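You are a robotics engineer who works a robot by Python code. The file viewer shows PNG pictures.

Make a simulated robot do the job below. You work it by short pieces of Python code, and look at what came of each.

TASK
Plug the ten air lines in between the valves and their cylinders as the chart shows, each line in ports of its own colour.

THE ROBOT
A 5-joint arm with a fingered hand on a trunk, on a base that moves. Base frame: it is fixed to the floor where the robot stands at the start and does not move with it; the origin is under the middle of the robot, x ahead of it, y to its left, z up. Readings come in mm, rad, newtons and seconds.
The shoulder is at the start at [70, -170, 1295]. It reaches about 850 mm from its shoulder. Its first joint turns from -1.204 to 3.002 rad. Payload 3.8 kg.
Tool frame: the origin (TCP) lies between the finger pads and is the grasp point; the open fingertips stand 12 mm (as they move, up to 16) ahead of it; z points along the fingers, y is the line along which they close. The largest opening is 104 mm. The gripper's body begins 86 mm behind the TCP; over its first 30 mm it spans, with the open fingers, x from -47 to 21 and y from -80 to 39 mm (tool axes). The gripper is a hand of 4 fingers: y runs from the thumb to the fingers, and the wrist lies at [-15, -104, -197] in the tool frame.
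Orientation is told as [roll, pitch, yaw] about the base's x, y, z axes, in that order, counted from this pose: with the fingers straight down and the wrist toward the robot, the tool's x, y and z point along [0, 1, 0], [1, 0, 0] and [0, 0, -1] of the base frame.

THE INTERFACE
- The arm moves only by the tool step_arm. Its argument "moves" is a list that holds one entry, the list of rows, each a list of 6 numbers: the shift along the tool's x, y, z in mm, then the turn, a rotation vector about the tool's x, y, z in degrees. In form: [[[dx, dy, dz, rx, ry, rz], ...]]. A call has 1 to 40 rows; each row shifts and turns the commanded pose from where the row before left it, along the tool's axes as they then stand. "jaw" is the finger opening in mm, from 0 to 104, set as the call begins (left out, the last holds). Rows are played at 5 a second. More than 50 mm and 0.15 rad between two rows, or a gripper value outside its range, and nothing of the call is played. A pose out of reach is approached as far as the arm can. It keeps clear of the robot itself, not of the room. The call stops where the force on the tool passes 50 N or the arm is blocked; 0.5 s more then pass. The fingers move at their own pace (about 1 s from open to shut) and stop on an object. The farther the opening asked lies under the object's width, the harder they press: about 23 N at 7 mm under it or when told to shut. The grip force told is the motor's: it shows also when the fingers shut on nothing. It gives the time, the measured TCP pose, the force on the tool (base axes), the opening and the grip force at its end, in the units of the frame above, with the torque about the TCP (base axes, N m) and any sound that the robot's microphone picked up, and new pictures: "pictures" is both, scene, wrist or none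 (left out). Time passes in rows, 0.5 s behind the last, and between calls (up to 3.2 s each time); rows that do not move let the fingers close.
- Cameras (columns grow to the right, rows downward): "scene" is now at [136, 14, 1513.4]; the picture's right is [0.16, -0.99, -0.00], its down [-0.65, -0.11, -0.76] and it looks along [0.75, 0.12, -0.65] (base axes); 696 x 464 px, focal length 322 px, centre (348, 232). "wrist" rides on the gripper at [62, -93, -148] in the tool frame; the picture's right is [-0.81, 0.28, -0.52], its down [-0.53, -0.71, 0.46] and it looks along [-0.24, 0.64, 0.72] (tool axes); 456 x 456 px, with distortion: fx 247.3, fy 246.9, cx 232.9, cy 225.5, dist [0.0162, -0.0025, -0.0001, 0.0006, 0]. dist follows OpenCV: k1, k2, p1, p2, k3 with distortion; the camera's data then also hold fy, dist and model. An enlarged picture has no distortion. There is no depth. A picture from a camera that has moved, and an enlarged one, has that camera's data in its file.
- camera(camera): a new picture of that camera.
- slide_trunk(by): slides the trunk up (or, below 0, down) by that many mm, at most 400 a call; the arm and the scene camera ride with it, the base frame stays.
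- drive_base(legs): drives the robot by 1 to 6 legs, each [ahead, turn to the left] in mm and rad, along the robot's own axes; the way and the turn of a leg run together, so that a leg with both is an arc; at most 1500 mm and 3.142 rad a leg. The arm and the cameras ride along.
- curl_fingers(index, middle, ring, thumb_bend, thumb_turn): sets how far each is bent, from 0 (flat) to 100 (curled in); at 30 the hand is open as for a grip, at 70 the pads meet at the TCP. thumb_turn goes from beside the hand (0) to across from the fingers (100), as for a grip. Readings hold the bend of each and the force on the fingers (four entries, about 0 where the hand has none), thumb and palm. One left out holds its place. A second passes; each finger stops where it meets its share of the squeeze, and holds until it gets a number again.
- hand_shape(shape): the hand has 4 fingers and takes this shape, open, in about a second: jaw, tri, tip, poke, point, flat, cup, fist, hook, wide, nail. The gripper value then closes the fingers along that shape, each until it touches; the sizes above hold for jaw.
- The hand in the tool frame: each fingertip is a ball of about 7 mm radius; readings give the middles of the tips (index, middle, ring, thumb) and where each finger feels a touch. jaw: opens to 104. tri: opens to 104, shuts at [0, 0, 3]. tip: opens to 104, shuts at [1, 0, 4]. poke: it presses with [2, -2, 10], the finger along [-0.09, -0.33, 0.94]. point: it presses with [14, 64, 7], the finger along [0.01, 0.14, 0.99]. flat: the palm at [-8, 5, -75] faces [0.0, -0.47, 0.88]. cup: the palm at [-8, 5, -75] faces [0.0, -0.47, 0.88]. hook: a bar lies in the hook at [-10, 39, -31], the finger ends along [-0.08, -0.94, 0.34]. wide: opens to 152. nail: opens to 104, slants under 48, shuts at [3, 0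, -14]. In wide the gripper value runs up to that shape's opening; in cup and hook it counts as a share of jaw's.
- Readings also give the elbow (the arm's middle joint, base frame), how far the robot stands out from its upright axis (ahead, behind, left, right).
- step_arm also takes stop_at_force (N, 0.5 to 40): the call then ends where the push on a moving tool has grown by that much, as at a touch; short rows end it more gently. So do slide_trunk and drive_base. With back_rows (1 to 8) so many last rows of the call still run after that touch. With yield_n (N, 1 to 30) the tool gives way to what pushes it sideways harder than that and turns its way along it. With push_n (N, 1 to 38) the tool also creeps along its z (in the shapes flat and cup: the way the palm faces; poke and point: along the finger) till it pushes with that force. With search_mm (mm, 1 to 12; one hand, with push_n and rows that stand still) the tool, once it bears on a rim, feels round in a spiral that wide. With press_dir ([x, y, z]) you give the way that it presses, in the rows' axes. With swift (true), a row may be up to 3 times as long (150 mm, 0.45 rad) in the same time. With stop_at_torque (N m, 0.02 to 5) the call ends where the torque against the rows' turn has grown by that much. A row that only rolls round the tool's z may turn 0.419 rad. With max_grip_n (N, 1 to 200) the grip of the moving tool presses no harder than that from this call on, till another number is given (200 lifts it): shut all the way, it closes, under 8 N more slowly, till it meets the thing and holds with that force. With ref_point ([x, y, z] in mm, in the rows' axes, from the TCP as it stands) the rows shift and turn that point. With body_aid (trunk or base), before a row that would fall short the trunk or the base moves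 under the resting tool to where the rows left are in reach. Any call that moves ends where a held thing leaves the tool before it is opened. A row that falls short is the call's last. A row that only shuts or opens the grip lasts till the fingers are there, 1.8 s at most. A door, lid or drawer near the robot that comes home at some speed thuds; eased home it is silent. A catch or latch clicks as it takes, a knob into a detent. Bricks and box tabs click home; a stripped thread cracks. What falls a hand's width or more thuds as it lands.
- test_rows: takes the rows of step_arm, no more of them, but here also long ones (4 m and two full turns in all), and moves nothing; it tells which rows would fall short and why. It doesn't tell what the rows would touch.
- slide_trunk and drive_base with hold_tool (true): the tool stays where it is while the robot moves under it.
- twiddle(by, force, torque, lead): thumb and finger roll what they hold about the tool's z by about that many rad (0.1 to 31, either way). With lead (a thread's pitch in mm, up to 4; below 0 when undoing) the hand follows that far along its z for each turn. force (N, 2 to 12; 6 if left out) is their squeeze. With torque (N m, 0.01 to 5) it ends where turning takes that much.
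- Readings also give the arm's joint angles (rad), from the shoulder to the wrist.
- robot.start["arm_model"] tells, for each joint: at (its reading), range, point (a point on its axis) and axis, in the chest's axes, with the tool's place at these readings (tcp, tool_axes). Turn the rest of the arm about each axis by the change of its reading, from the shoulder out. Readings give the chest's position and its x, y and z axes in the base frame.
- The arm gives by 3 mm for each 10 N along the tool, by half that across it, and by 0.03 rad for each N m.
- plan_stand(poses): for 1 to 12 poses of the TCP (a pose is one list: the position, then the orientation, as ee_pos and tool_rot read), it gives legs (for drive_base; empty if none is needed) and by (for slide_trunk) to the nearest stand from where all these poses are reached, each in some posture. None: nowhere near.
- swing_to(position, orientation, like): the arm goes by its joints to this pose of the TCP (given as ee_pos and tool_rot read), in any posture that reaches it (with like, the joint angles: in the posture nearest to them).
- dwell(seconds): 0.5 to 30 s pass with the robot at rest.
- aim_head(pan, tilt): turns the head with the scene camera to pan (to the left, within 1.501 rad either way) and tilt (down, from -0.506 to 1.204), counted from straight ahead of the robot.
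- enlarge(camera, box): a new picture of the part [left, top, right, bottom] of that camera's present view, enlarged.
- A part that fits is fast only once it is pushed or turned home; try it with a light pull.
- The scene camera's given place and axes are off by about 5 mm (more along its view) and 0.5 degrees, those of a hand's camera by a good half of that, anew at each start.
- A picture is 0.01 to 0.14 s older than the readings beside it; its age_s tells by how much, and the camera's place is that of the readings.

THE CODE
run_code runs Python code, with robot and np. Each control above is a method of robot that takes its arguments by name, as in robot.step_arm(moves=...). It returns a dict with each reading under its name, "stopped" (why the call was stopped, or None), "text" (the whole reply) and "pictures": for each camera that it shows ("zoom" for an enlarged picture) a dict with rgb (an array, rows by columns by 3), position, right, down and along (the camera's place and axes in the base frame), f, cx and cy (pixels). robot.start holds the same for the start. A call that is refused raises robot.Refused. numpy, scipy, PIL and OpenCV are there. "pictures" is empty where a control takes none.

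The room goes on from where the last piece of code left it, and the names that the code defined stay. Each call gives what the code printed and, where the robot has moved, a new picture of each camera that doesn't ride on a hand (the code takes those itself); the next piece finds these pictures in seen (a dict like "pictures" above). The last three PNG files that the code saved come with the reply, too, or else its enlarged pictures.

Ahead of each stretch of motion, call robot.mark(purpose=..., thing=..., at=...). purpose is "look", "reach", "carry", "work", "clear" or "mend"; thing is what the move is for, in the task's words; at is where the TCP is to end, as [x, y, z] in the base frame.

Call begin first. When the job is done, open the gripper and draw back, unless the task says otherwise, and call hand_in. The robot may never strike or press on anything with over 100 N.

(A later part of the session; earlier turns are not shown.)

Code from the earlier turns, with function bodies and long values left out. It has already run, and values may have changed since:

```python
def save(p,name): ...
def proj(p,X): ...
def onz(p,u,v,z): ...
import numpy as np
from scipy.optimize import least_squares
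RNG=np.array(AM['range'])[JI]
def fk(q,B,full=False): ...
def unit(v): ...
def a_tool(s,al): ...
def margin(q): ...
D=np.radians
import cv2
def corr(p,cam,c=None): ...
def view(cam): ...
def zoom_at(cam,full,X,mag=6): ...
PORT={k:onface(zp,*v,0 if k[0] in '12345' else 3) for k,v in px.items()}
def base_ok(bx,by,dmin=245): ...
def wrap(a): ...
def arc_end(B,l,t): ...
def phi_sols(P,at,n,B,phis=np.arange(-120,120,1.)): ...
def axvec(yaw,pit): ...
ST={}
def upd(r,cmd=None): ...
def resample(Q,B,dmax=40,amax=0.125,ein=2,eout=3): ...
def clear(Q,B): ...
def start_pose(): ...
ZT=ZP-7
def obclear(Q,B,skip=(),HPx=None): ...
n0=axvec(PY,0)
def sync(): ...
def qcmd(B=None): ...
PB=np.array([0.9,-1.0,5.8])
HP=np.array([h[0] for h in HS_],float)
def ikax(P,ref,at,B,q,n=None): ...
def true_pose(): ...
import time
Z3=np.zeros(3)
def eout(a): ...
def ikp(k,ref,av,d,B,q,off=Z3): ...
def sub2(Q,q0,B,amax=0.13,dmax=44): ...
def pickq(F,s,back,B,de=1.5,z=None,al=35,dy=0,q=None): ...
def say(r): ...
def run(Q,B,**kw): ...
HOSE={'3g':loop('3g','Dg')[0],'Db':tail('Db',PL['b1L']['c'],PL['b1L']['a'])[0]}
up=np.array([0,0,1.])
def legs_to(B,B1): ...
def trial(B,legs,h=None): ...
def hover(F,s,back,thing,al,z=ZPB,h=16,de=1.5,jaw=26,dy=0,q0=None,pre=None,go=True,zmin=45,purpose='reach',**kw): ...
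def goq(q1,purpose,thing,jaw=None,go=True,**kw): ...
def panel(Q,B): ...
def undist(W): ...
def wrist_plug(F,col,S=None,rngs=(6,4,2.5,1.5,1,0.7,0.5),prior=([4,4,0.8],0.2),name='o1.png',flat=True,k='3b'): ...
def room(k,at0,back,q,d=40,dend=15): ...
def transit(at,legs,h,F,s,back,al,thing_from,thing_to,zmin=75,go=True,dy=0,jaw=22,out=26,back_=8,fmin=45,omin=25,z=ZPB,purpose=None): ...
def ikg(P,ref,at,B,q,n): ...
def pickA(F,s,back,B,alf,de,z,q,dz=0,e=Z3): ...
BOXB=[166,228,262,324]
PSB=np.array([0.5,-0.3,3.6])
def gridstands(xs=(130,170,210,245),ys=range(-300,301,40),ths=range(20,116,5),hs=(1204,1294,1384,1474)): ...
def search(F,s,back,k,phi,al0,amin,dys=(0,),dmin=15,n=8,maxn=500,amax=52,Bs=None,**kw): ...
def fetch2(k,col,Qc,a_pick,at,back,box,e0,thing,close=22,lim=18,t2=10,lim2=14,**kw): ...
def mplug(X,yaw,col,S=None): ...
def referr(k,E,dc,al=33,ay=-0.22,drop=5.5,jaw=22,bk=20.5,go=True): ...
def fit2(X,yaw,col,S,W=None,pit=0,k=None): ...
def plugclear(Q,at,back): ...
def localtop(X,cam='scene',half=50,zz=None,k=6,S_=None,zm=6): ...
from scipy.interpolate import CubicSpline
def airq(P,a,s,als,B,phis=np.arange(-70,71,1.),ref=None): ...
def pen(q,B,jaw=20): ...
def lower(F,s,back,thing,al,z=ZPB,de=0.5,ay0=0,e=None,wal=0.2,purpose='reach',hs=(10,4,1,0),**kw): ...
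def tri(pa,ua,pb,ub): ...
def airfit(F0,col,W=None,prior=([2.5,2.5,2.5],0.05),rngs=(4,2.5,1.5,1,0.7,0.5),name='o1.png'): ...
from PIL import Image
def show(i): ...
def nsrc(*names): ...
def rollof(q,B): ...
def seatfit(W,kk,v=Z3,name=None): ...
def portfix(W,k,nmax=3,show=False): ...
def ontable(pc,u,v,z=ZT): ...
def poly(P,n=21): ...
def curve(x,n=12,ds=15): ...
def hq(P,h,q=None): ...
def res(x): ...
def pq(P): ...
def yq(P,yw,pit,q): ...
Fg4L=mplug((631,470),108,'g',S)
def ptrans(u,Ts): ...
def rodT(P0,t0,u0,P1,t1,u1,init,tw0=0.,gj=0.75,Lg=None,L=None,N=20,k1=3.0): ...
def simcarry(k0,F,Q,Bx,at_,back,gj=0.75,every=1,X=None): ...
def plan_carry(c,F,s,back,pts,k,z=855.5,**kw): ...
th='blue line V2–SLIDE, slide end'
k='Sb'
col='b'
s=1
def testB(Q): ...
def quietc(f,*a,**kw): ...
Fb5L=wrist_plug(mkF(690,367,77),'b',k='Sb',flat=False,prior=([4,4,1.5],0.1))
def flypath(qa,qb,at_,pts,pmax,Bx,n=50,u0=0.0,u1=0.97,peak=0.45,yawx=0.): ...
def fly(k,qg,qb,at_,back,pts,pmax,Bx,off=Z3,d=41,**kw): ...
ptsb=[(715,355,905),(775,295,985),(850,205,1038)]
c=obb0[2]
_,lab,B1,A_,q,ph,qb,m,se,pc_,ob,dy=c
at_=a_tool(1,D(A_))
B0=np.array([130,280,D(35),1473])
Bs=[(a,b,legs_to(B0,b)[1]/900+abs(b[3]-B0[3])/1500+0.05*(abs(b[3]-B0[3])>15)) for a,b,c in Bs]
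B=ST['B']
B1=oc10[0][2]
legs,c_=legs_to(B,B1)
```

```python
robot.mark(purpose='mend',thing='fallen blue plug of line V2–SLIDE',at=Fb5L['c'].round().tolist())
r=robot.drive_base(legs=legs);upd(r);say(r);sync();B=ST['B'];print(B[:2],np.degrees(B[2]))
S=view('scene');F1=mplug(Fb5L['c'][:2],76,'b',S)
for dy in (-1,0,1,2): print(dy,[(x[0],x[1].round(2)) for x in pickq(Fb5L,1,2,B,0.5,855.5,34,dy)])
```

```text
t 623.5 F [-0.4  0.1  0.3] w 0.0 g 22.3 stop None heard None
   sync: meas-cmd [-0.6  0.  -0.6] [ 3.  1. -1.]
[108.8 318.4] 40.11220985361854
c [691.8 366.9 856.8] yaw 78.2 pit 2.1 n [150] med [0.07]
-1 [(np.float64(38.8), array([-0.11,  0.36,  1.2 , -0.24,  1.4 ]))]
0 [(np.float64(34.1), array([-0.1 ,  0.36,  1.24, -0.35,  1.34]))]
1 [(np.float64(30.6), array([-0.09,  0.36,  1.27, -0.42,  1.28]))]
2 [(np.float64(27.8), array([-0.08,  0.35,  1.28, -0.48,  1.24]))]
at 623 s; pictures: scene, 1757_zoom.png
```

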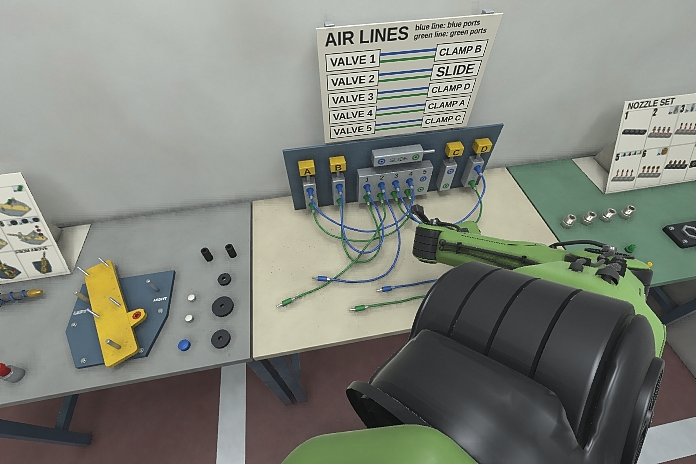

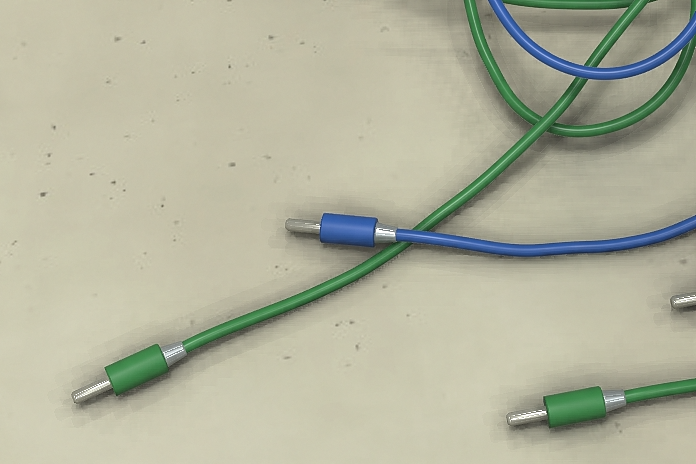

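```python
back=1.5
Q=hover(Fb5L,s,back,th,34,z=855.5,de=0.5,jaw=22,zmin=45,purpose='mend')
F=wrist_plug(Fb5L,'b',k='Ag');e=F['e']
B=ST['B'];print([(alf,)+tuple(np.round(pickA(F,1,2,B,alf,0.5,855.5,qcmd(),e=e)[1:3],1).tolist()) for alf in (31,34,37)])
Image.fromarray(localtop((682,365),S_=S,half=40,k=8,zz=ZT+4)).save('o2.png')
```

```text
alpha 34.1 q [-0.1   0.36  1.24 -0.35  1.34] at grasp (175, 28) face [205.]
rows 13 
 table [118, 112, 104, 95, 88, 80, 71, 63, 56, 50, 36, 23, 13] 
 face [247, 244, 239, 232, 225, 219, 214, 209, 207, 205, 204, 204, 205] 
 plugs [117, 112, 100, 83, 70, 62, 47, 32, 25, 29, 36, 39, 38] 
 elbow 306.0 every row is in reach
  t 626.5 F [-0.5 -0.4  0.2] w 21.2 g 0.0 stop None heard None
   portfix [0. 0. 0.] []
c [690.9 366.6 857.3] yaw 76.9 pit -0.0 n [94] med [0.03] moved [ 0.8 -0.5 -0.3] e [ 0.6  2.5 -1. ]
[(31, 31.0, -0.2), (34, 34.0, -1.0), (37, 37.0, -1.6)]
at 626 s; pictures: scene, w.png, o1.png, o2.png
```

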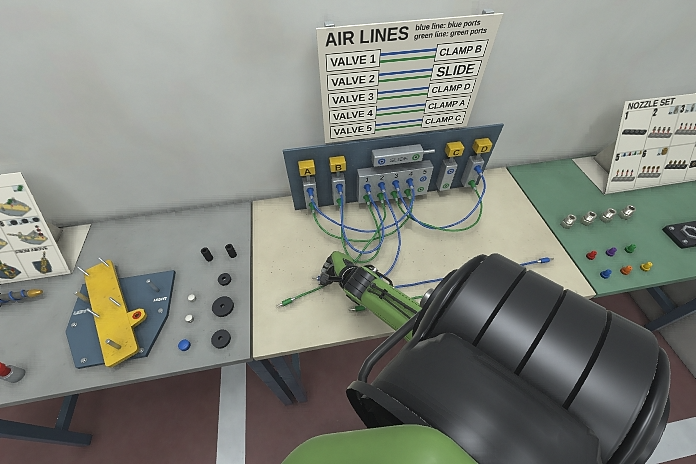

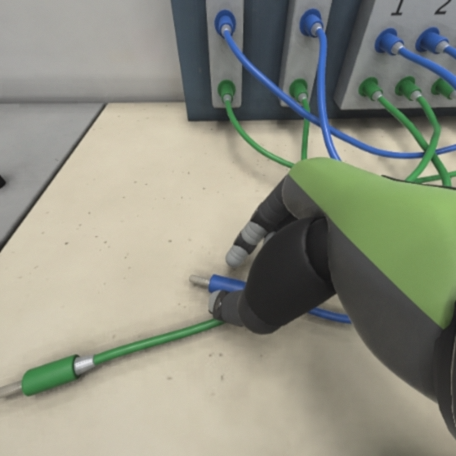

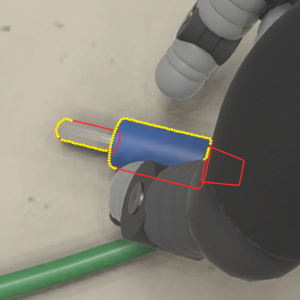

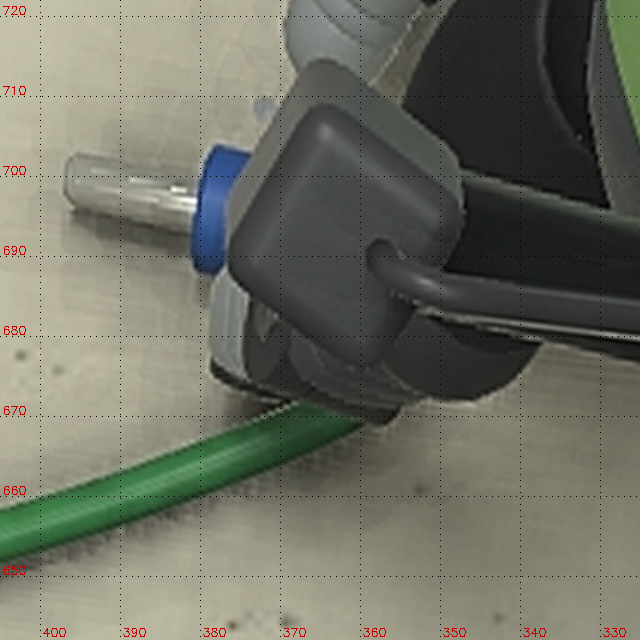

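```python
qg,A=lower(F,s,back,th,34,z=855.4,e=e*[1,0.8,0.6]-np.array([1.0,-0.3,0]),de=0.5,ay0=0,wal=1,jaw=18,purpose='mend')
F2=wrist_plug(F,'b',k='Ag',rngs=(3,2,1.5,1,0.7,0.5));sd=np.cross([0,0,1],F2['a']);print(((ST['p']+ST['R']@PB-F2['c'])@np.c_[F2['a'],sd,up]).round(1))
```

```text
t 627.7 F [ 0.1 -1.1  4.4] w 19.5 g 0.0 stop None heard None
tip centres above table [9.  8.6] F [ 0.1 -1.1  4.4] [0.0, 0.0, 0.0, 0.0, 0.1, 0.0]
alpha 34.0 flat 34 ay -1.0 tips (along, side) [(-3.9, -17.5), (-3.6, 13.7)] touch None [1.4, 16.3, 3.2] [0.7, -14.9, 3.6]
   portfix [0. 0. 0.] []
c [691.7 366.  857. ] yaw 73.2 pit -0.0 n [105] med [0.06] moved [ 0.7 -0.6 -0.2] e [-0.4  1.3  1. ]
[-2.1  0.5 -0. ]
at 628 s; pictures: scene, w.png, o1.png
```

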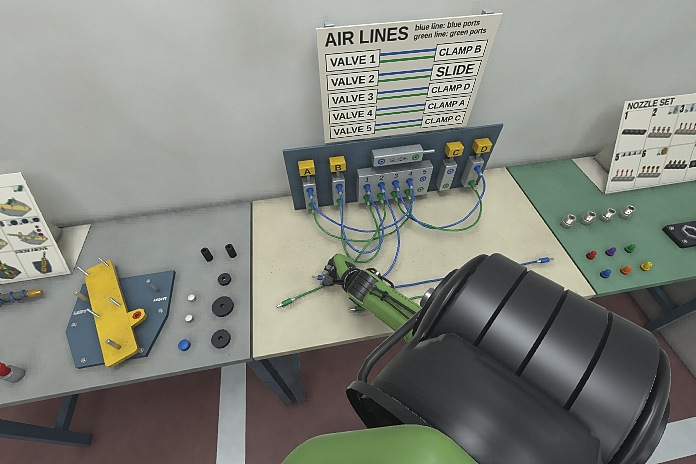

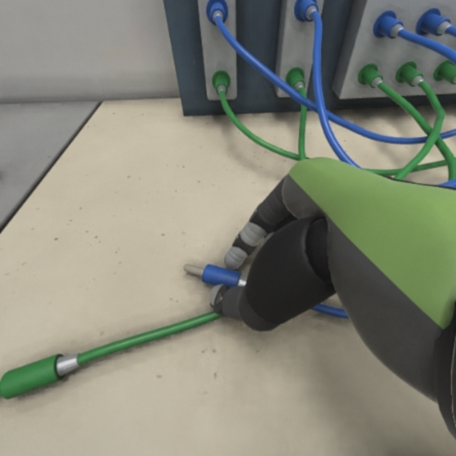

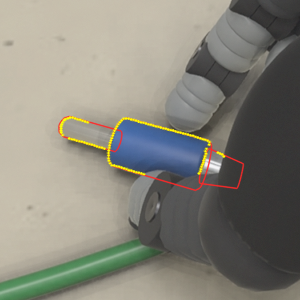

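```python
def carry3(k,s,A,back,qg,pts,pmax,phi,bias=-2,ay=0.,off=Z3,nstand=2,own=None,F=None,**kw):
    B=ST['B'];at_=unit(a_tool(s,D(A+bias))+[0,ay,0]);sols=phi_sols(PORT[k]-61*n0,a_tool(s,D(A+bias)),n0,B);ph,q=min(sols,key=lambda s_:abs(s_[0]-phi))
    Q=fly(k,qg,q,at_,back,pts,pmax,B,off,**kw);keep=HOSE.pop(own,None);z,f,e_=clear(Q[1:],B)
    print('phi',ph,'rows',len(Q)-1,'\n table',z.round().astype(int).tolist(),'\n panel',panel(Q[1:],B).round().astype(int).tolist(),'\n hand',obclear(Q[1:],B).min(1).round().astype(int).tolist(),'\n plug',plugclear(Q[1:],at_,back),'\n max dq',np.abs(np.diff(Q,axis=0)).max(0).round(2),'margin %.2f'%min(margin(x) for x in Q),testB(Q[1:]))
    room(k,at_,back,Q[-1])
    if keep is not None: HOSE[own]=keep;carry3.X=simcarry(own,F,Q,B,at_,back,0.75)
    return np.r_[[qg]*nstand,Q[1:]],at_
back=2.0;e=np.array([0.2,2.0,-0.6])
Qc,at=carry3(k,s,A,back,qg,ptsb,22,13,bias=-2,ay=-0.03,off=-e,own='2b',F=F)
E_=dict(B=B,q=ikp(k,PB,at,22,B,Qc[-1]),o=-e);referr(k,E_,22,go=False)
```

```text
phi 9.0 rows 14 
 table [6, 22, 43, 64, 85, 108, 131, 150, 165, 174, 181, 186, 188, 189] 
 panel [204, 202, 190, 175, 162, 150, 137, 123, 112, 94, 76, 57, 43, 35] 
 hand [29, 33, 29, 22, 24, 28, 47, 67, 78, 79, 82, 84, 82, 82] 
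 plug [74, 73, 71, 52, 37, 36, 48, 62, 76, 85, 83, 85, 82, 81] 
 max dq [0.16 0.08 0.17 0.17 0.19] margin 0.53 every row is in reach
(0,0) m 0.67/0.79 miss 0.0 panel 6 ob (78, 99) | (10,0) m 0.56/0.62 miss 0.0 panel 6 ob (77, 94) | (-10,0) m 0.61/0.56 miss 0.0 panel 6 ob (77, 99) | (0,6) m 0.73/0.83 miss 0.0 panel 7 ob (78, 99) | (0,-6) m 0.63/0.73 miss 0.0 panel 5 ob (77, 98)
    pivot [0, 1, 2, 3, 3, 4, 4, 5, 5, 5, 5, 4, 4, 4, 3]
    roll  [0, 0, 0, 0, 0, 0, 1, 1, 2, 3, 3, 4, 4, 5, 5]
    yaw   [-1, -1, -2, -2, -2, -2, -1, 0, 0, 1, 2, 2, 2, 3, 3]
    twist [7, 5, 1, -3, -8, -15, -27, -46, -66, -86, -106, -125, -142, -150, -156]
    [13. 18. 25. 31. 18.] (74, 81) (77, 88) margins 0.63 0.66 [ 0.51  0.7   0.92 -1.38  2.33] miss 0.0
at 628 s; pictures: scene
```

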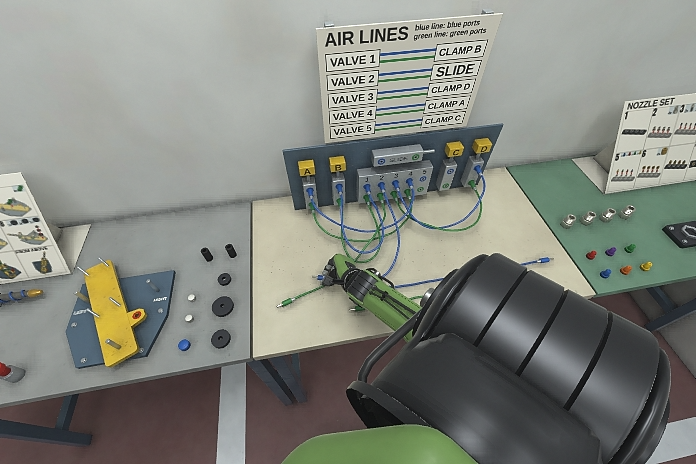

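```python
p,R=fk(qg,B);Qc[:2]=ikg(p+R@PB+[0.8,-0.2,-0.7],PB,R.T@up,B,qg,up);hb2=HOSE.pop('2b')
E=fetch2(k,col,Qc,a_tool(s,D(A)),at,back,BOXB,e,th,kap=0.3)
save(view('wrist'),'w.png')
```

```text
t 631.7 F [ 0.3  0.4 -0.6] w 0.2 g 10.4 stop stopped in row 16: the held thing left the tool; the commanded pose is now the measured one heard None
at 632 s; pictures: scene, w.png
```

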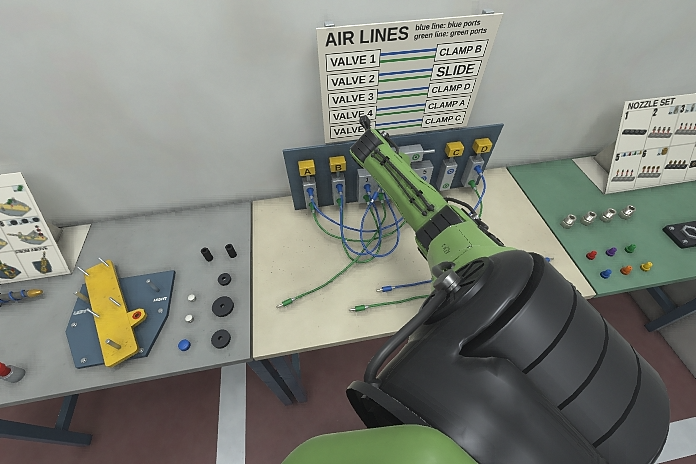

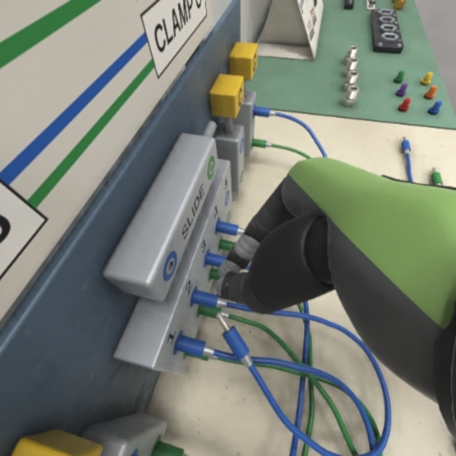

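```python
upd(ST['r']);sync();B=ST['B'];W=true_pose();U=undist(W);pU=corr(U,'wrist');save(U,'o2.png');S=view('scene')
z=zoom_at('scene',S,np.array([850,200,930.]),4);save(z,'o1.png');print((ST['p']+ST['R']@PB).round(),np.array(pU['position']).round())
for zz in (900,920,940,960): print(zz,onz(pU,353,513,zz).round(),onz(pU,329,472,zz).round())
```

```text
sync: meas-cmd [ 1.  -0.4 -0.3] [-0.  2. -1.]
[ 908.  161. 1048.] [ 878.  218. 1217.]
900 [897. 180. 900.] [926. 157. 900.]
920 [896. 183. 920.] [923. 161. 920.]
940 [895. 185. 940.] [920. 165. 940.]
960 [894. 187. 960.] [917. 168. 960.]
at 632 s; pictures: scene, o2.png, o1.png
```

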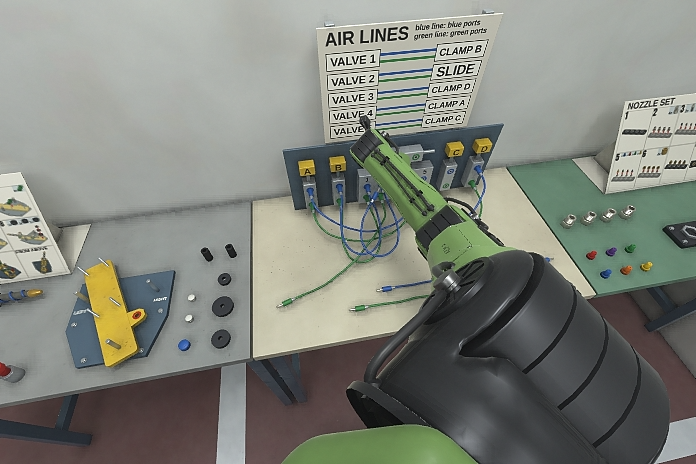

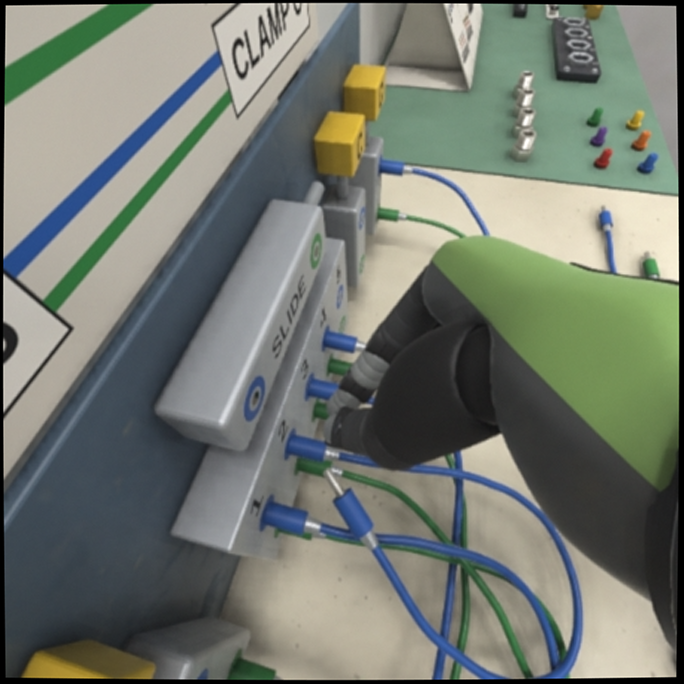

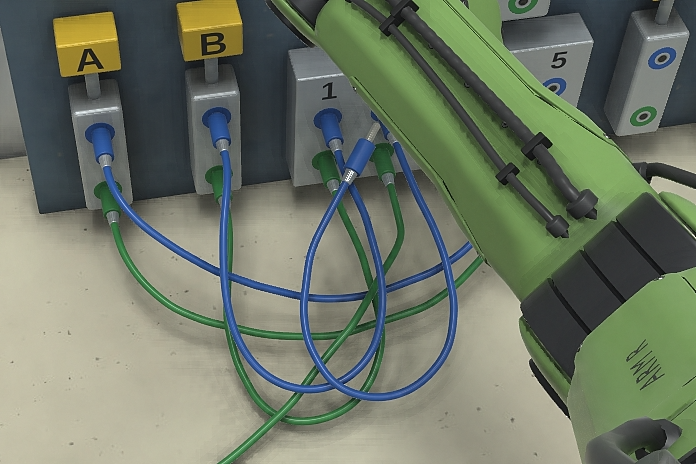

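```python
pz=corr(z,'scene');c0,d1=tri(pU,(353,513),pz,(361,157));t0_,d2=tri(pU,(329,472),pz,(377,124));print(c0.round(1),t0_.round(1),d1,d2,np.linalg.norm(t0_-c0))
a0=unit(t0_-c0);Fa_=fit2(c0,np.degrees(np.arctan2(a0[1],a0[0])),'b',S,W,pit=np.degrees(np.arcsin(a0[2])),k='Sb')
v,n=portfix(W,'Sb',show=True)
for s_,als in ((1,(25,30,35,40,45)),(-1,(35,42,50))):
    for al,ph,q in airq(Fa_['c']-2*Fa_['a'],Fa_['a'],s_,als,B,phis=np.arange(-100,101,1.)): print(s_,al,ph,rollof(q,B),q.round(2),round(margin(q),2),pen(q,B,22),panel([q],B).round())
```

```text
[893.4 186.4 964.5] [914.1 170.6 976.8] 3.2091921004630692 1.9123847882364515 28.82056715252285
c [891.6 186.6 966.3] yaw -37.0 pit 20.5 n [152, 137] med [0.09, 0.04]
   portfix [0.8 1.  0. ] [('Sb', [0.9, 1.1, 0.0])]
1 30 95.0 -80.6 [ 0.27  0.58  0.37  0.44 -2.82] 0.18 {'4b': -3, 'Bg': -13, '1b': -15, '2g': 3} [45.]
at 632 s; pictures: o1.png
```

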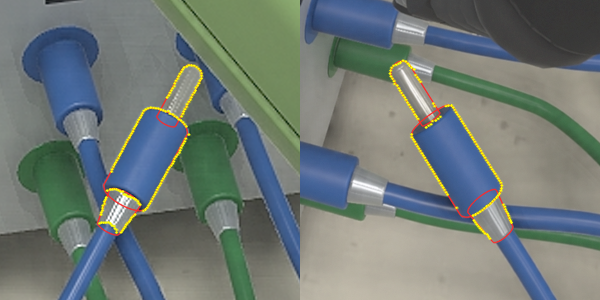

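```python
k='Sb';ca,aa=Fa_['c'],Fa_['a'];ywa,pta=np.degrees(np.arctan2(aa[1],aa[0])),np.degrees(np.arcsin(aa[2]))
print('this stand')
for s_,al in ((1,33),(1,25),(1,42)):
  for yw in (0,-5,-10,-15,-20,-25,-30):
    for al_,ph,q in airq(ca-2*aa,axvec(D(yw),D(pta)),s_,(al,),B,phis=np.arange(-80,81,2.)): print(s_,al,'yaw',yw,'phi',ph,q.round(2),round(margin(q),2),pen(q,B,21),panel([q],B).round())
```

```text
this stand
1 33 yaw 0 phi 34.0 [ 0.12  0.66  1.02 -0.64  2.73] 0.27 {'1b': 11} [49.]
1 33 yaw -5 phi 38.0 [ 0.12  0.66  1.02 -0.65  2.81] 0.19 {'1b': 9} [49.]
1 33 yaw -30 phi 78.0 [ 0.1   0.63  0.78 -0.   -2.85] 0.16 {'4b': 7, 'Bg': -2, '1b': -11} [48.]
1 25 yaw 0 phi 26.0 [ 0.19  0.65  1.02 -0.84  2.54] 0.46 {'1b': 10} [49.]
1 25 yaw -5 phi 28.0 [ 0.2   0.64  1.02 -0.87  2.62] 0.39 {'1b': 10} [50.]
1 25 yaw -10 phi 32.0 [ 0.21  0.64  1.02 -0.89  2.69] 0.31 {'1b': 11} [49.]
1 25 yaw -15 phi 34.0 [ 0.22  0.63  1.01 -0.9   2.77] 0.23 {'1b': 11} [48.]
1 25 yaw -20 phi 38.0 [ 0.22  0.63  1.01 -0.9   2.86] 0.15 {'1b': 8} [48.]
1 42 yaw -20 phi 80.0 [ 0.13  0.62  0.68  0.13 -2.86] 0.14 {'4b': 4, 'Bg': -5, '1b': -9, '2g': 9} [47.]
at 632 s; pictures: none, as the robot has not moved
```

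```python
t0=time.time();out=[];B=ST['B']
Bs=gridstands(xs=(110,170,230),ys=range(-260,421,60),ths=range(0,131,10),hs=(1473,1384));print(len(Bs))
for lab,B1,mc in Bs:
    for s_,al in ((-1,43),(1,33)):
        at_=a_tool(s_,D(al));si=[(ph,q) for ph,q in phi_sols(PORT[k]-30*n0,at_,n0,B1,np.arange(-60,61,4.)) if margin(q)>0.15]
        if not si: continue
        for dyw in (0,14):
            for ph,q in phi_sols(ca-2*aa,at_,axvec(D(ywa+dyw),D(pta)),B1,np.arange(-60,61,4.)):
                if margin(q)<0.15: continue
                for ph2,q2 in si:
                    if np.abs(q-q2).max()<1.0: out.append((mc+0.01*(ph-ph2)+0.01*dyw,s_,B1,dyw,ph,q,ph2,q2))
    if time.time()-t0>100: print('cut');break
out.sort(key=lambda x:x[0]);print(len(out),time.time()-t0)
for s_ in (-1,1):
  for c_,s2,B1,dyw,ph,q,ph2,q2 in [x for x in out if x[1]==s_][:12]:
    q=ikax(ca-2*aa,PB,a_tool(s_,D(43 if s_<0 else 33)),B1,q,axvec(D(ywa+dyw),D(pta)));print(s_,'%.2f'%c_,B1[:2],round(np.degrees(B1[2])),B1[3],dyw,ph,q.round(1),'->',ph2,q2.round(1),pen(q,B1,21))
```

```text
868
<string>:28: RuntimeWarning: invalid value encountered in arcsin
54 55.37284231185913
-1 0.85 [170. 340.] 10 1473.0 14 -16.0 [ 0.4  0.1  1.  -0.3 -1.4] -> -48.0 [ 0.7  0.2  1.  -1.1 -2. ] {'1b': 0, 'pl': 8}
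-1 0.89 [170. 340.] 0 1473.0 14 -16.0 [ 0.5 -0.1  0.8 -0.3 -1.6] -> -44.0 [ 0.8 -0.   0.7 -1.  -2.1] {'1b': 0, 'pl': 8}
-1 0.90 [170. 340.] 20 1473.0 14 -12.0 [ 0.3  0.3  1.1 -0.4 -1.2] -> -56.0 [ 0.5  0.3  1.1 -1.2 -1.9] {'1b': 0, 'pl': 8}
-1 0.91 [170. 340.] 0 1473.0 0 0.0 [ 0.5 -0.1  0.7 -0.  -1.3] -> -44.0 [ 0.8 -0.   0.7 -1.  -2.1] {'1b': 3, 'pl': 8}
-1 0.96 [170. 340.] 10 1384.0 14 -16.0 [ 0.4  0.1  1.4 -0.7 -1.4] -> -48.0 [ 0.7  0.2  1.2 -1.4 -2. ] {'1b': 0, 'pl': 8}
-1 0.97 [170. 340.] 20 1384.0 14 -16.0 [ 0.2  0.3  1.5 -0.7 -1.2] -> -56.0 [ 0.6  0.4  1.4 -1.4 -2. ] {'1b': 0, 'pl': 8}
-1 1.00 [170. 340.] 0 1384.0 14 -16.0 [ 0.5 -0.1  1.2 -0.6 -1.6] -> -44.0 [ 0.8 -0.   1.  -1.3 -2.1] {'1b': 0, 'pl': 8}
-1 1.02 [170. 340.] 10 1384.0 0 4.0 [ 0.3  0.1  1.3 -0.4 -1.1] -> -48.0 [ 0.7  0.2  1.2 -1.4 -2. ] {'1b': 4, 'pl': 9}
-1 1.06 [170. 340.] 0 1384.0 0 4.0 [ 0.4 -0.1  1.2 -0.4 -1.4] -> -44.0 [ 0.8 -0.   1.  -1.3 -2.1] {'1b': 3, 'pl': 8}
-1 1.45 [170. 280.] 0 1473.0 14 -12.0 [ 0.5 -0.2  0.7 -0.2 -1.6] -> -40.0 [ 0.9 -0.1  0.7 -1.  -2. ] {'1b': 1, 'pl': 9}
-1 1.59 [110. 340.] 20 1473.0 14 -16.0 [ 0.5  0.3  0.7 -0.2 -1.3] -> -52.0 [ 0.8  0.3  0.6 -0.9 -2. ] {'1b': 0, 'pl': 8}
-1 1.60 [170. 280.] 0 1384.0 14 -8.0 [ 0.5 -0.2  1.2 -0.6 -1.6] -> -40.0 [ 0.9 -0.1  1.  -1.3 -2. ] {'1b': 1, 'pl': 9}
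1 0.82 [170. 340.] 20 1473.0 14 60.0 [ 0.2  0.3  1.1 -0.5  2.8] -> 24.0 [ 0.5  0.4  1.1 -1.3  2. ] {'1b': -5}
1 0.89 [170. 340.] 20 1384.0 14 56.0 [ 0.2  0.4  1.5 -0.9  2.8] -> 24.0 [ 0.6  0.5  1.3 -1.6  2. ] {'1b': -4}
1 0.92 [170. 340.] 10 1384.0 14 60.0 [ 0.3  0.2  1.4 -0.9  2.6] -> 32.0 [ 0.7  0.3  1.2 -1.5  1.9] {'1b': -5}
1 1.55 [110. 340.] 20 1473.0 14 60.0 [ 0.5  0.3  0.7 -0.4  2.7] -> 28.0 [ 0.9  0.4  0.6 -1.   1.9] {'1b': -5}
1 1.61 [110. 400.] 20 1473.0 14 56.0 [ 0.5  0.4  0.7 -0.5  2.7] -> 24.0 [ 0.9  0.5  0.5 -1.   1.9] {'1b': -3}
1 1.62 [110. 340.] 20 1384.0 14 56.0 [ 0.4  0.4  1.2 -0.8  2.7] -> 28.0 [ 0.8  0.4  0.9 -1.3  1.9] {'1b': -3}
1 1.66 [110. 340.] 10 1384.0 14 60.0 [ 0.5  0.2  1.  -0.7  2.5] -> 36.0 [ 1.   0.2  0.6 -1.2  1.9] {'1b': -5}
1 1.68 [110. 400.] 20 1384.0 14 52.0 [ 0.4  0.5  1.2 -0.9  2.7] -> 24.0 [ 0.8  0.5  0.9 -1.3  1.9] {'1b': -1}
1 1.72 [110. 400.] 10 1384.0 14 56.0 [ 0.5  0.3  1.  -0.8  2.5] -> 32.0 [ 1.1  0.3  0.6 -1.2  1.8] {'1b': -3}
at 632 s; pictures: none, as the robot has not moved
```

```python
t0=time.time();out=[];B=ST['B']
HOSE['2b']=poly([(914,154,954),(870,150,946),(815,138,925),(760,150,900),(738,205,893),(765,243,905),(820,232,935),(874,200,958)])
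own2b=HOSE['2b'][:-4]
def fine(Bs,styles,dyws=(0,7),tmax=80):
    out=[];t0=time.time()
    for lab,B1,mc in Bs:
        for s_,al in styles:
            at_=a_tool(s_,D(al));si=None
            for dyw in dyws:
                for ph,q in phi_sols(ca-3*aa,at_,axvec(D(ywa+dyw),D(pta)),B1,np.arange(-60,61,5.)):
                    if margin(q)<0.1: continue
                    if si is None: si=[(ph_,q_) for ph_,q_ in phi_sols(PORT[k]-25*n0,at_,n0,B1,np.arange(-70,61,5.)) if margin(q_)>0.15]
                    for ph2,q2 in si:
                        if np.abs(q-q2).max()<1.3: out.append((mc+0.01*(ph-ph2)+0.01*dyw+0.02*max(0,al-44),s_,B1,dyw,ph,q,ph2,q2,al))
        if time.time()-t0>tmax: print('cut',B1);break
    out.sort(key=lambda x:x[0]);return out
def showf(out,n=10):
    for c_,s_,B1,dyw,ph,q,ph2,q2,al in out[:n]: print(s_,al,'%.2f'%c_,B1[:2],round(np.degrees(B1[2])),B1[3],dyw,ph,q.round(1),'->',ph2,q2.round(1))
oA=fine(gridstands(xs=(150,200,243),ys=range(-200,301,60),ths=range(60,141,10),hs=(1480,1384)),((-1,45),(-1,54)));print(len(oA));showf(oA)
```

```text
1
-1 54 1.88 [ 150. -140.] 140 1384.0 0 -5.0 [ 2.9  2.3  0.5  0.2 -2.3] -> -20.0 [ 2.5  2.3  0.7 -1.  -2.4]
at 632 s; pictures: none, as the robot has not moved
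```

```python
Bs=[((l,t),trial(B,[[l,D(t)]],B[3]),abs(l)/900+abs(D(t))*0.44) for l in range(20,141,20) for t in range(-60,-14,6)]
Bs=[b for b in Bs if base_ok(*b[1][:2])]
oB=fine(Bs,((-1,43),),dyws=(0,4));print(len(oB));showf(oB,12)
```

```text
22
-1 43 0.74 [128.003 326.991] 10 1473.0 4 0.0 [ 0.6  0.1  0.5  0.1 -1.2] -> -45.0 [ 1.   0.1  0.4 -0.8 -2. ]
-1 43 0.75 [127.612 327.955] 16 1473.0 4 0.0 [ 0.5  0.2  0.7 -0.  -1.1] -> -50.0 [ 0.8  0.2  0.7 -0.9 -2. ]
-1 43 0.75 [128.003 326.991] 10 1473.0 0 5.0 [ 0.6  0.1  0.5  0.2 -1.1] -> -45.0 [ 1.   0.1  0.4 -0.8 -2. ]
-1 43 0.77 [145.124 337.311] 16 1473.0 4 0.0 [ 0.4  0.2  0.9 -0.1 -1.1] -> -50.0 [ 0.7  0.3  0.9 -1.  -2. ]
-1 43 0.78 [164.777 340.816] 4 1473.0 4 -5.0 [ 0.5  0.   0.8 -0.1 -1.3] -> -45.0 [ 0.8  0.1  0.7 -1.  -2.1]
-1 43 0.79 [162.636 346.666] 16 1473.0 4 0.0 [ 0.3  0.2  1.  -0.1 -1. ] -> -50.0 [ 0.6  0.3  1.  -1.1 -2. ]
-1 43 0.80 [127.153 328.892] 22 1473.0 4 5.0 [ 0.4  0.3  0.8  0.1 -0.9] -> -55.0 [ 0.7  0.3  0.8 -1.  -2. ]
-1 43 0.81 [127.612 327.955] 16 1473.0 0 10.0 [ 0.5  0.2  0.6  0.2 -1. ] -> -50.0 [ 0.8  0.2  0.7 -0.9 -2. ]
-1 43 0.81 [146.551 333.41 ] 4 1473.0 4 0.0 [ 0.6  0.   0.6  0.1 -1.3] -> -45.0 [ 1.   0.   0.5 -0.8 -2.1]
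-1 43 0.81 [145.907 335.382] 10 1473.0 4 0.0 [ 0.5  0.1  0.7 -0.  -1.2] -> -50.0 [ 0.8  0.1  0.7 -1.  -2.1]
-1 43 0.82 [146.551 333.41 ] 4 1473.0 0 5.0 [ 0.6  0.   0.5  0.2 -1.2] -> -45.0 [ 1.   0.   0.5 -0.8 -2.1]
-1 43 0.82 [144.206 339.184] 22 1473.0 4 5.0 [ 0.3  0.3  0.9  0.  -0.9] -> -55.0 [ 0.6  0.4  1.  -1.1 -1.9]
at 632 s; pictures: none, as the robot has not moved
```

```python
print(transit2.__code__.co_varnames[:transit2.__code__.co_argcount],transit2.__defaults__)
for legs in ([[40.,D(-24)]],[[60.,D(-30)]],[[60.,D(-36)]]):
    B1=trial(B,legs,B[3]);at_=a_tool(-1,D(43))
    for dyw in (0,4):
        al,ph,q=min(airq(ca-3.5*aa,axvec(D(ywa+dyw),D(pta)),-1,(43,),B1,ref=PSB),key=lambda x:abs(x[1]))
        ph2,q2=min(phi_sols(PORT[k]-30*n0,at_,n0,B1),key=lambda x:abs(x[0]+48));q3=ikp(k,PSB,at_,10,B1,q2)
        hb=HOSE.pop('2b');HOSE['own']=own2b;print(B1.round(2),dyw,ph,q.round(2),pen(q,B1,22),panel([q],B1).round(),'| ins',ph2,q3.round(2),panel([q2,q3],B1).round(),clear([q,q3],B1)[2].round());HOSE.pop('own');HOSE['2b']=hb
    Q_=fly(k,q,q2,at_,3.5,[(893,176,1005)],0,B1);print(len(Q_));Xs=simcarry('2b',Fa_,Q_,B1,at_,3.5,0.75)
```

```text
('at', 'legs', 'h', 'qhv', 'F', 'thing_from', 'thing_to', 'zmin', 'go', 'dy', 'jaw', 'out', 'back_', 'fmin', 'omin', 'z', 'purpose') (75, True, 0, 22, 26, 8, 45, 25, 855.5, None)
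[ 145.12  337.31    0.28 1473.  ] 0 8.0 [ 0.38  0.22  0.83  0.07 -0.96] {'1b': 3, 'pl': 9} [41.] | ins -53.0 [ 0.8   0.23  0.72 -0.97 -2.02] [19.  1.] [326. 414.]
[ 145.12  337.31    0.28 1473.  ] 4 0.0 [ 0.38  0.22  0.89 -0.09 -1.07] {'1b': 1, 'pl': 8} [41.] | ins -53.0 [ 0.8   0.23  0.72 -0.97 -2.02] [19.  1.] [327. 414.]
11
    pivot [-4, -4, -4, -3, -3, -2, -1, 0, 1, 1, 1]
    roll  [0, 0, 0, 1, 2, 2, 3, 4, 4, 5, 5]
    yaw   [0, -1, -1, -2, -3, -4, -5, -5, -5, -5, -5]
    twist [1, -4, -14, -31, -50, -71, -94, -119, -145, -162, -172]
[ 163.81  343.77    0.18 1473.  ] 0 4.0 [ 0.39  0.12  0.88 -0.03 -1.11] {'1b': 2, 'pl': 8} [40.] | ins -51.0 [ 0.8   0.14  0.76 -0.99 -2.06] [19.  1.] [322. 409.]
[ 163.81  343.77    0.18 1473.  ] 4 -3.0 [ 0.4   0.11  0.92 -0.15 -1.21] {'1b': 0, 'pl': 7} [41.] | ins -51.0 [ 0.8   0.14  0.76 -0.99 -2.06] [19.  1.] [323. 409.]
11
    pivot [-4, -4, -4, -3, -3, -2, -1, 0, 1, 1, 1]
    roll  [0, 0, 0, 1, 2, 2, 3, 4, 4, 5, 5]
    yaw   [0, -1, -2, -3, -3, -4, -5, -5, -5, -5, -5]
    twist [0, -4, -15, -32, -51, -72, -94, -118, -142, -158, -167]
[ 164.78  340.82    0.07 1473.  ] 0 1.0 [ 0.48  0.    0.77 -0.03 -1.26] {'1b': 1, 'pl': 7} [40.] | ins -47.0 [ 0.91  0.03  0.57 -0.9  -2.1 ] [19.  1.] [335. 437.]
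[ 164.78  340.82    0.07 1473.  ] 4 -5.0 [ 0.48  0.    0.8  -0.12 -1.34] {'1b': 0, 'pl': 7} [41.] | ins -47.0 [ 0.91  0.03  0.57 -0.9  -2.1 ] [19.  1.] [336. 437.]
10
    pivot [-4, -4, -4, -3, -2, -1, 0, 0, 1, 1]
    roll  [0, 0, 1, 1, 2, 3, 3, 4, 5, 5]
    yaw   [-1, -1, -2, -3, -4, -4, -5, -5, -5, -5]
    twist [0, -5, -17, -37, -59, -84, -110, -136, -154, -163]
at 632 s; pictures: none, as the robot has not moved
```

```python
legs=[[60.,float(D(-30))]];B1=trial(B,legs,B[3]);ath=a_tool(-1,D(43));ag=axvec(D(ywa+2),D(pta))
al,ph,qgr=min(airq(ca-3.5*aa,ag,-1,(43,),B1,ref=PSB),key=lambda x:abs(x[1]))
p,R=fk(qgr,B1);qhv=ikax(ca-3.5*aa-24*(R@eout(ath)),PSB,ath,B1,qgr,ag);print(qhv.round(2),fk(qhv,B1)[0].round(),len(HP),HP[-4:])
transit2(None,legs,B[3],qhv,Fa_,th,th,zmin=130,go=False,jaw=22,fmin=70,omin=45,purpose='mend')
```

```text
[ 0.34  0.12  1.07 -0.2  -1.15] [880. 195. 990.] 16 [[   0.  -40.  -90.]
 [  62.  -93. -156.]
 [ -15.  -65. -145.]
 [ -15. -104. -197.]]
waypoint [ 0.13  0.53  1.43 -0.68  0.46] [[832.0, 349.0, 1015.0], [834.0, 123.0, 1015.0], [805.0, 9.0, 1015.0]] min table/face/hose 145 70 51
rows 17 
 table [187, 185, 182, 179, 175, 172, 169, 165, 162, 160, 157, 155, 152, 150, 148, 146, 145] 
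 face [37, 40, 43, 44, 42, 41, 40, 40, 41, 42, 45, 49, 54, 60, 68, 73, 76] 
 plugs [80, 78, 76, 74, 71, 69, 64, 57, 50, 45, 42, 42, 43, 46, 52, 55, 54] 
 elbow 337.0 every row is in reach
at 632 s; pictures: scene
```

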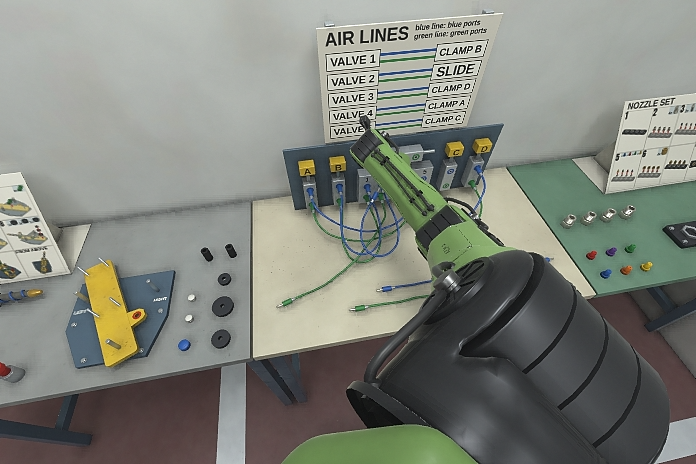

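```python
r=transit2(None,legs,B[3],qhv,Fa_,th,th,zmin=130,go=True,jaw=22,fmin=70,omin=45,purpose='mend')
B=ST['B'];S=view('scene');W=true_pose();Fa2=fit2(ca,ywa,'b',S,None,pit=pta)
al,ph,qgr=min(airq(ca-3.5*aa,ag,-1,(43,),B,ref=PSB),key=lambda x:abs(x[1]));p,R=fk(qgr,B);qhv=ikax(ca-3.5*aa-24*(R@eout(ath)),PSB,ath,B,qgr,ag);print(ph,qhv.round(2))
Q=goq(qhv,'mend',th,go=False,zmin=90,fmin=40,app=-(R@eout(ath))*12);print([pen(q,B,22) for q in Q[-5:]])
```

```text
waypoint [ 0.13  0.53  1.43 -0.68  0.46] [[832.0, 349.0, 1015.0], [834.0, 123.0, 1015.0], [805.0, 9.0, 1015.0]] min table/face/hose 145 70 51
rows 17 
 table [187, 185, 182, 179, 175, 172, 169, 165, 162, 160, 157, 155, 152, 150, 148, 146, 145] 
 face [37, 40, 43, 44, 42, 41, 40, 40, 41, 42, 45, 49, 54, 60, 68, 73, 76] 
 plugs [80, 78, 76, 74, 71, 69, 64, 57, 50, 45, 42, 42, 43, 46, 52, 55, 54] 
 elbow 337.0 every row is in reach
  t 635.7 F [-0.4  0.4  0.8] w 22.4 g 0.1 stop None heard None
  t 637.7 F [ 1.  -0.4  0. ] w 22.4 g 0.0 stop None heard None
   sync: meas-cmd [ 0.9 -0.4 -0.3] [-0.  1. -0.]
[165.1 344.8] 10.3 1473.1
c [889.9 186.5 969.2] yaw -37.1 pit 20.5 n [161] med [0.08]
0.0 [ 0.33  0.12  1.08 -0.2  -1.15]
rows 12 
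 table [145, 143, 141, 139, 137, 136, 135, 134, 134, 135, 134, 128] 
 face [115, 109, 102, 95, 88, 83, 76, 68, 61, 55, 50, 47] 
 plugs [86, 79, 68, 60, 53, 50, 48, 42, 37, 35, 32, 26] 
 elbow 310.0 every row is in reach
[{}, {}, {}, {}, {}]
at 638 s; pictures: scene, o1.png
```

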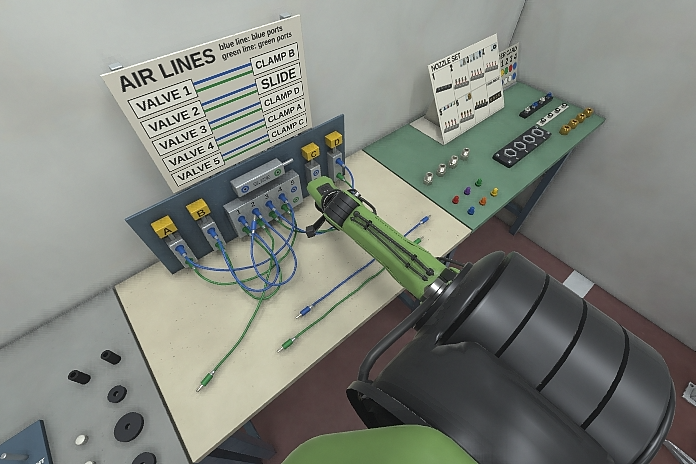

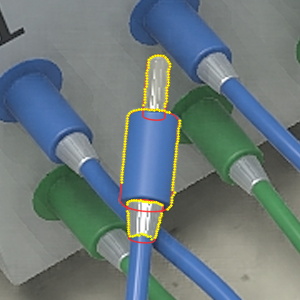

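```python
Q=goq(qhv,'mend',th,go=True,zmin=90,fmin=40,app=-(R@eout(ath))*12)
W=true_pose();v,n=portfix(W,'Sb',show=True);S=view('scene')
F3=airfit(Fa_,'b',W=W);save(undist(W),'o2.png')
```

```text
rows 12 
 table [145, 143, 141, 139, 137, 136, 135, 134, 134, 135, 134, 128] 
 face [115, 109, 102, 95, 88, 83, 76, 68, 61, 55, 50, 47] 
 plugs [86, 79, 68, 60, 53, 50, 48, 42, 37, 35, 32, 26] 
 elbow 310.0 every row is in reach
  t 640.9 F [ 0.3  0.  -1. ] w 22.4 g 0.1 stop None heard None
   portfix [ 0.  -0.1 -0.5] [('Sg', [0.0, -0.1, -0.5])]
c [889.7 186.8 965. ] yaw -37.3 pit 20.3 n [111] med [0.03] moved [-1.9  0.3 -1.3] tip z 975.8 e [ 0.3  3.2 -1. ] | alpha 42.8 out 22.2 along 2.3 y -3.3 ay -2.3
at 641 s; pictures: scene, o1.png, o2.png
```

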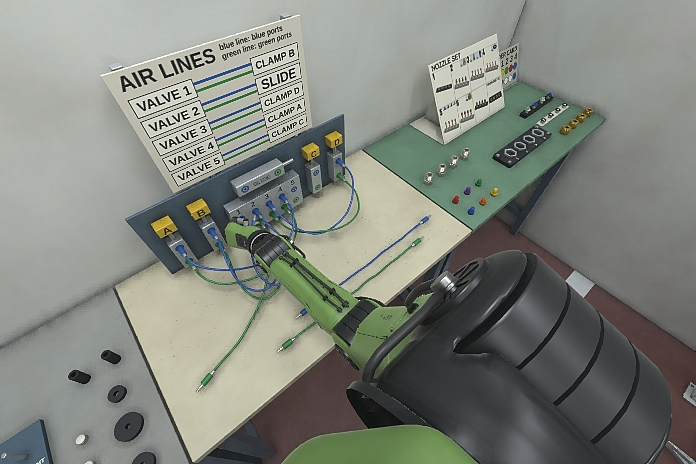

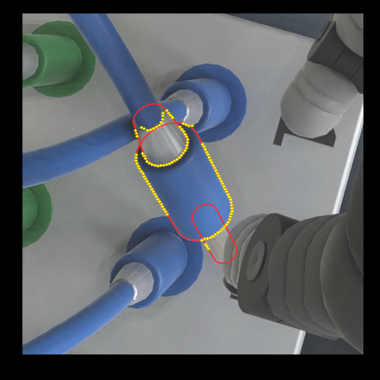

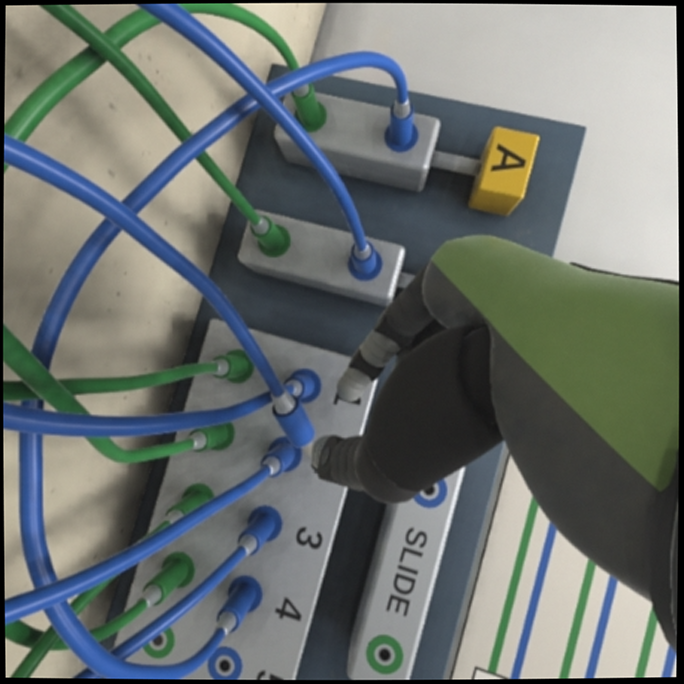

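```python
def seat_err(F,bk=3.5,deep=0.5):
    at_=F['at'];d=F['ct']-(PSB-deep*eout(at_)+bk*at_);print('   seat error out %.1f along %.1f y %.1f'%(d@eout(at_),d@at_,d[1]-(d@at_)*at_[1]));return d
def shiftq(d,at_=None):
    q0=qcmd();p,R=start_pose();at_=ath if at_ is None else at_;return ikax(p+R@(PSB+d),PSB,at_,ST['B'],q0,R@at_)
d=seat_err(F3);q1=shiftq(d);q0=qcmd();Q=np.array([q0+(q1-q0)*u for u in (0.3,0.7,0.92,1)]);print(pen(q1,B,22))
robot.mark(purpose='mend',thing=th,at=fk(q1,B)[0].round().tolist());r=run(Q,B,jaw=21)
F4=airfit(F3,'b',rngs=(2.5,1.5,1,0.7,0.5));d=seat_err(F4);print(r['fingertips'])
```

```text
seat error out 24.7 along -0.0 y -3.9
{'1b': 0, 'pl': 8}
  t 642.1 F [ 0.6 -0.1  0.6] w 22.3 g 0.1 stop None heard None
c [889.4 186.7 964. ] yaw -30.0 pit 16.0 n [92] med [0.08] moved [-0.3 -0.2 -0.9] tip z 972.6 e [-0.5 -0.2 -0.5] | alpha 47.2 out -1.7 along 0.2 y 3.4 ay 4.8
   seat error out 0.6 along -2.1 y 2.6
[[1.8, 17.7, 4.4], [-7.5, -3.6, -47.2], [-25.1, -7.3, -54.3], [-0.4, -17.5, 2.6]]
at 642 s; pictures: scene, o1.png
```

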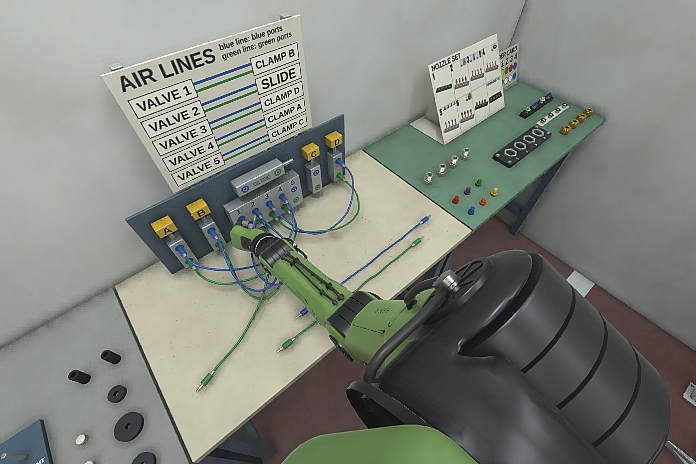

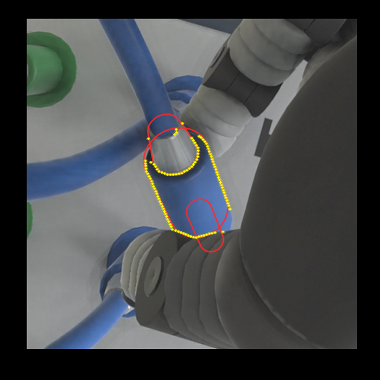

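```python
W=true_pose();v,n=portfix(W,'Sb',show=True);z=zoom_at('wrist',W,F3['c'],5);pc=corr(z,'wrist');im=z['rgb'].copy()
def drawplug(im,pc,c,a,colr=(255,0,0)):
    e1=unit(np.cross(a,up));e2=np.cross(a,e1)
    for s_,rr in ((13,7),(-13,7),(-13,5),(-23,3.5),(31,3)):
        for u in proj(pc,np.array([c+s_*a+rr*(np.cos(t)*e1+np.sin(t)*e2) for t in np.arange(0,6.28,0.15)])): cv2.circle(im,(int(round(u[0])),int(round(u[1]))),0,colr,-1)
drawplug(im,pc,F3['c'],F3['a']);Image.fromarray(im).resize((900,900)).save('o2.png')
F5=airfit(F3,'b',W=W,rngs=(1.5,1,0.7,0.5),prior=([1.5,1.5,1.5],0.015));d=seat_err(F5)
```

```text
portfix [-0.9 -1.4  0.2] [('Sg', [-0.9, -1.5, 0.2])]
c [889.7 185.2 965.1] yaw -37.2 pit 20.2 n [104] med [0.03] moved [-0.  -1.7  0.1] tip z 975.8 e [-0.5 -0.2 -0.5] | alpha 43.3 out -2.4 along 1.3 y 2.3 ay -2.0
   seat error out 0.1 along -1.0 y 1.7
at 642 s; pictures: o2.png, o1.png
```

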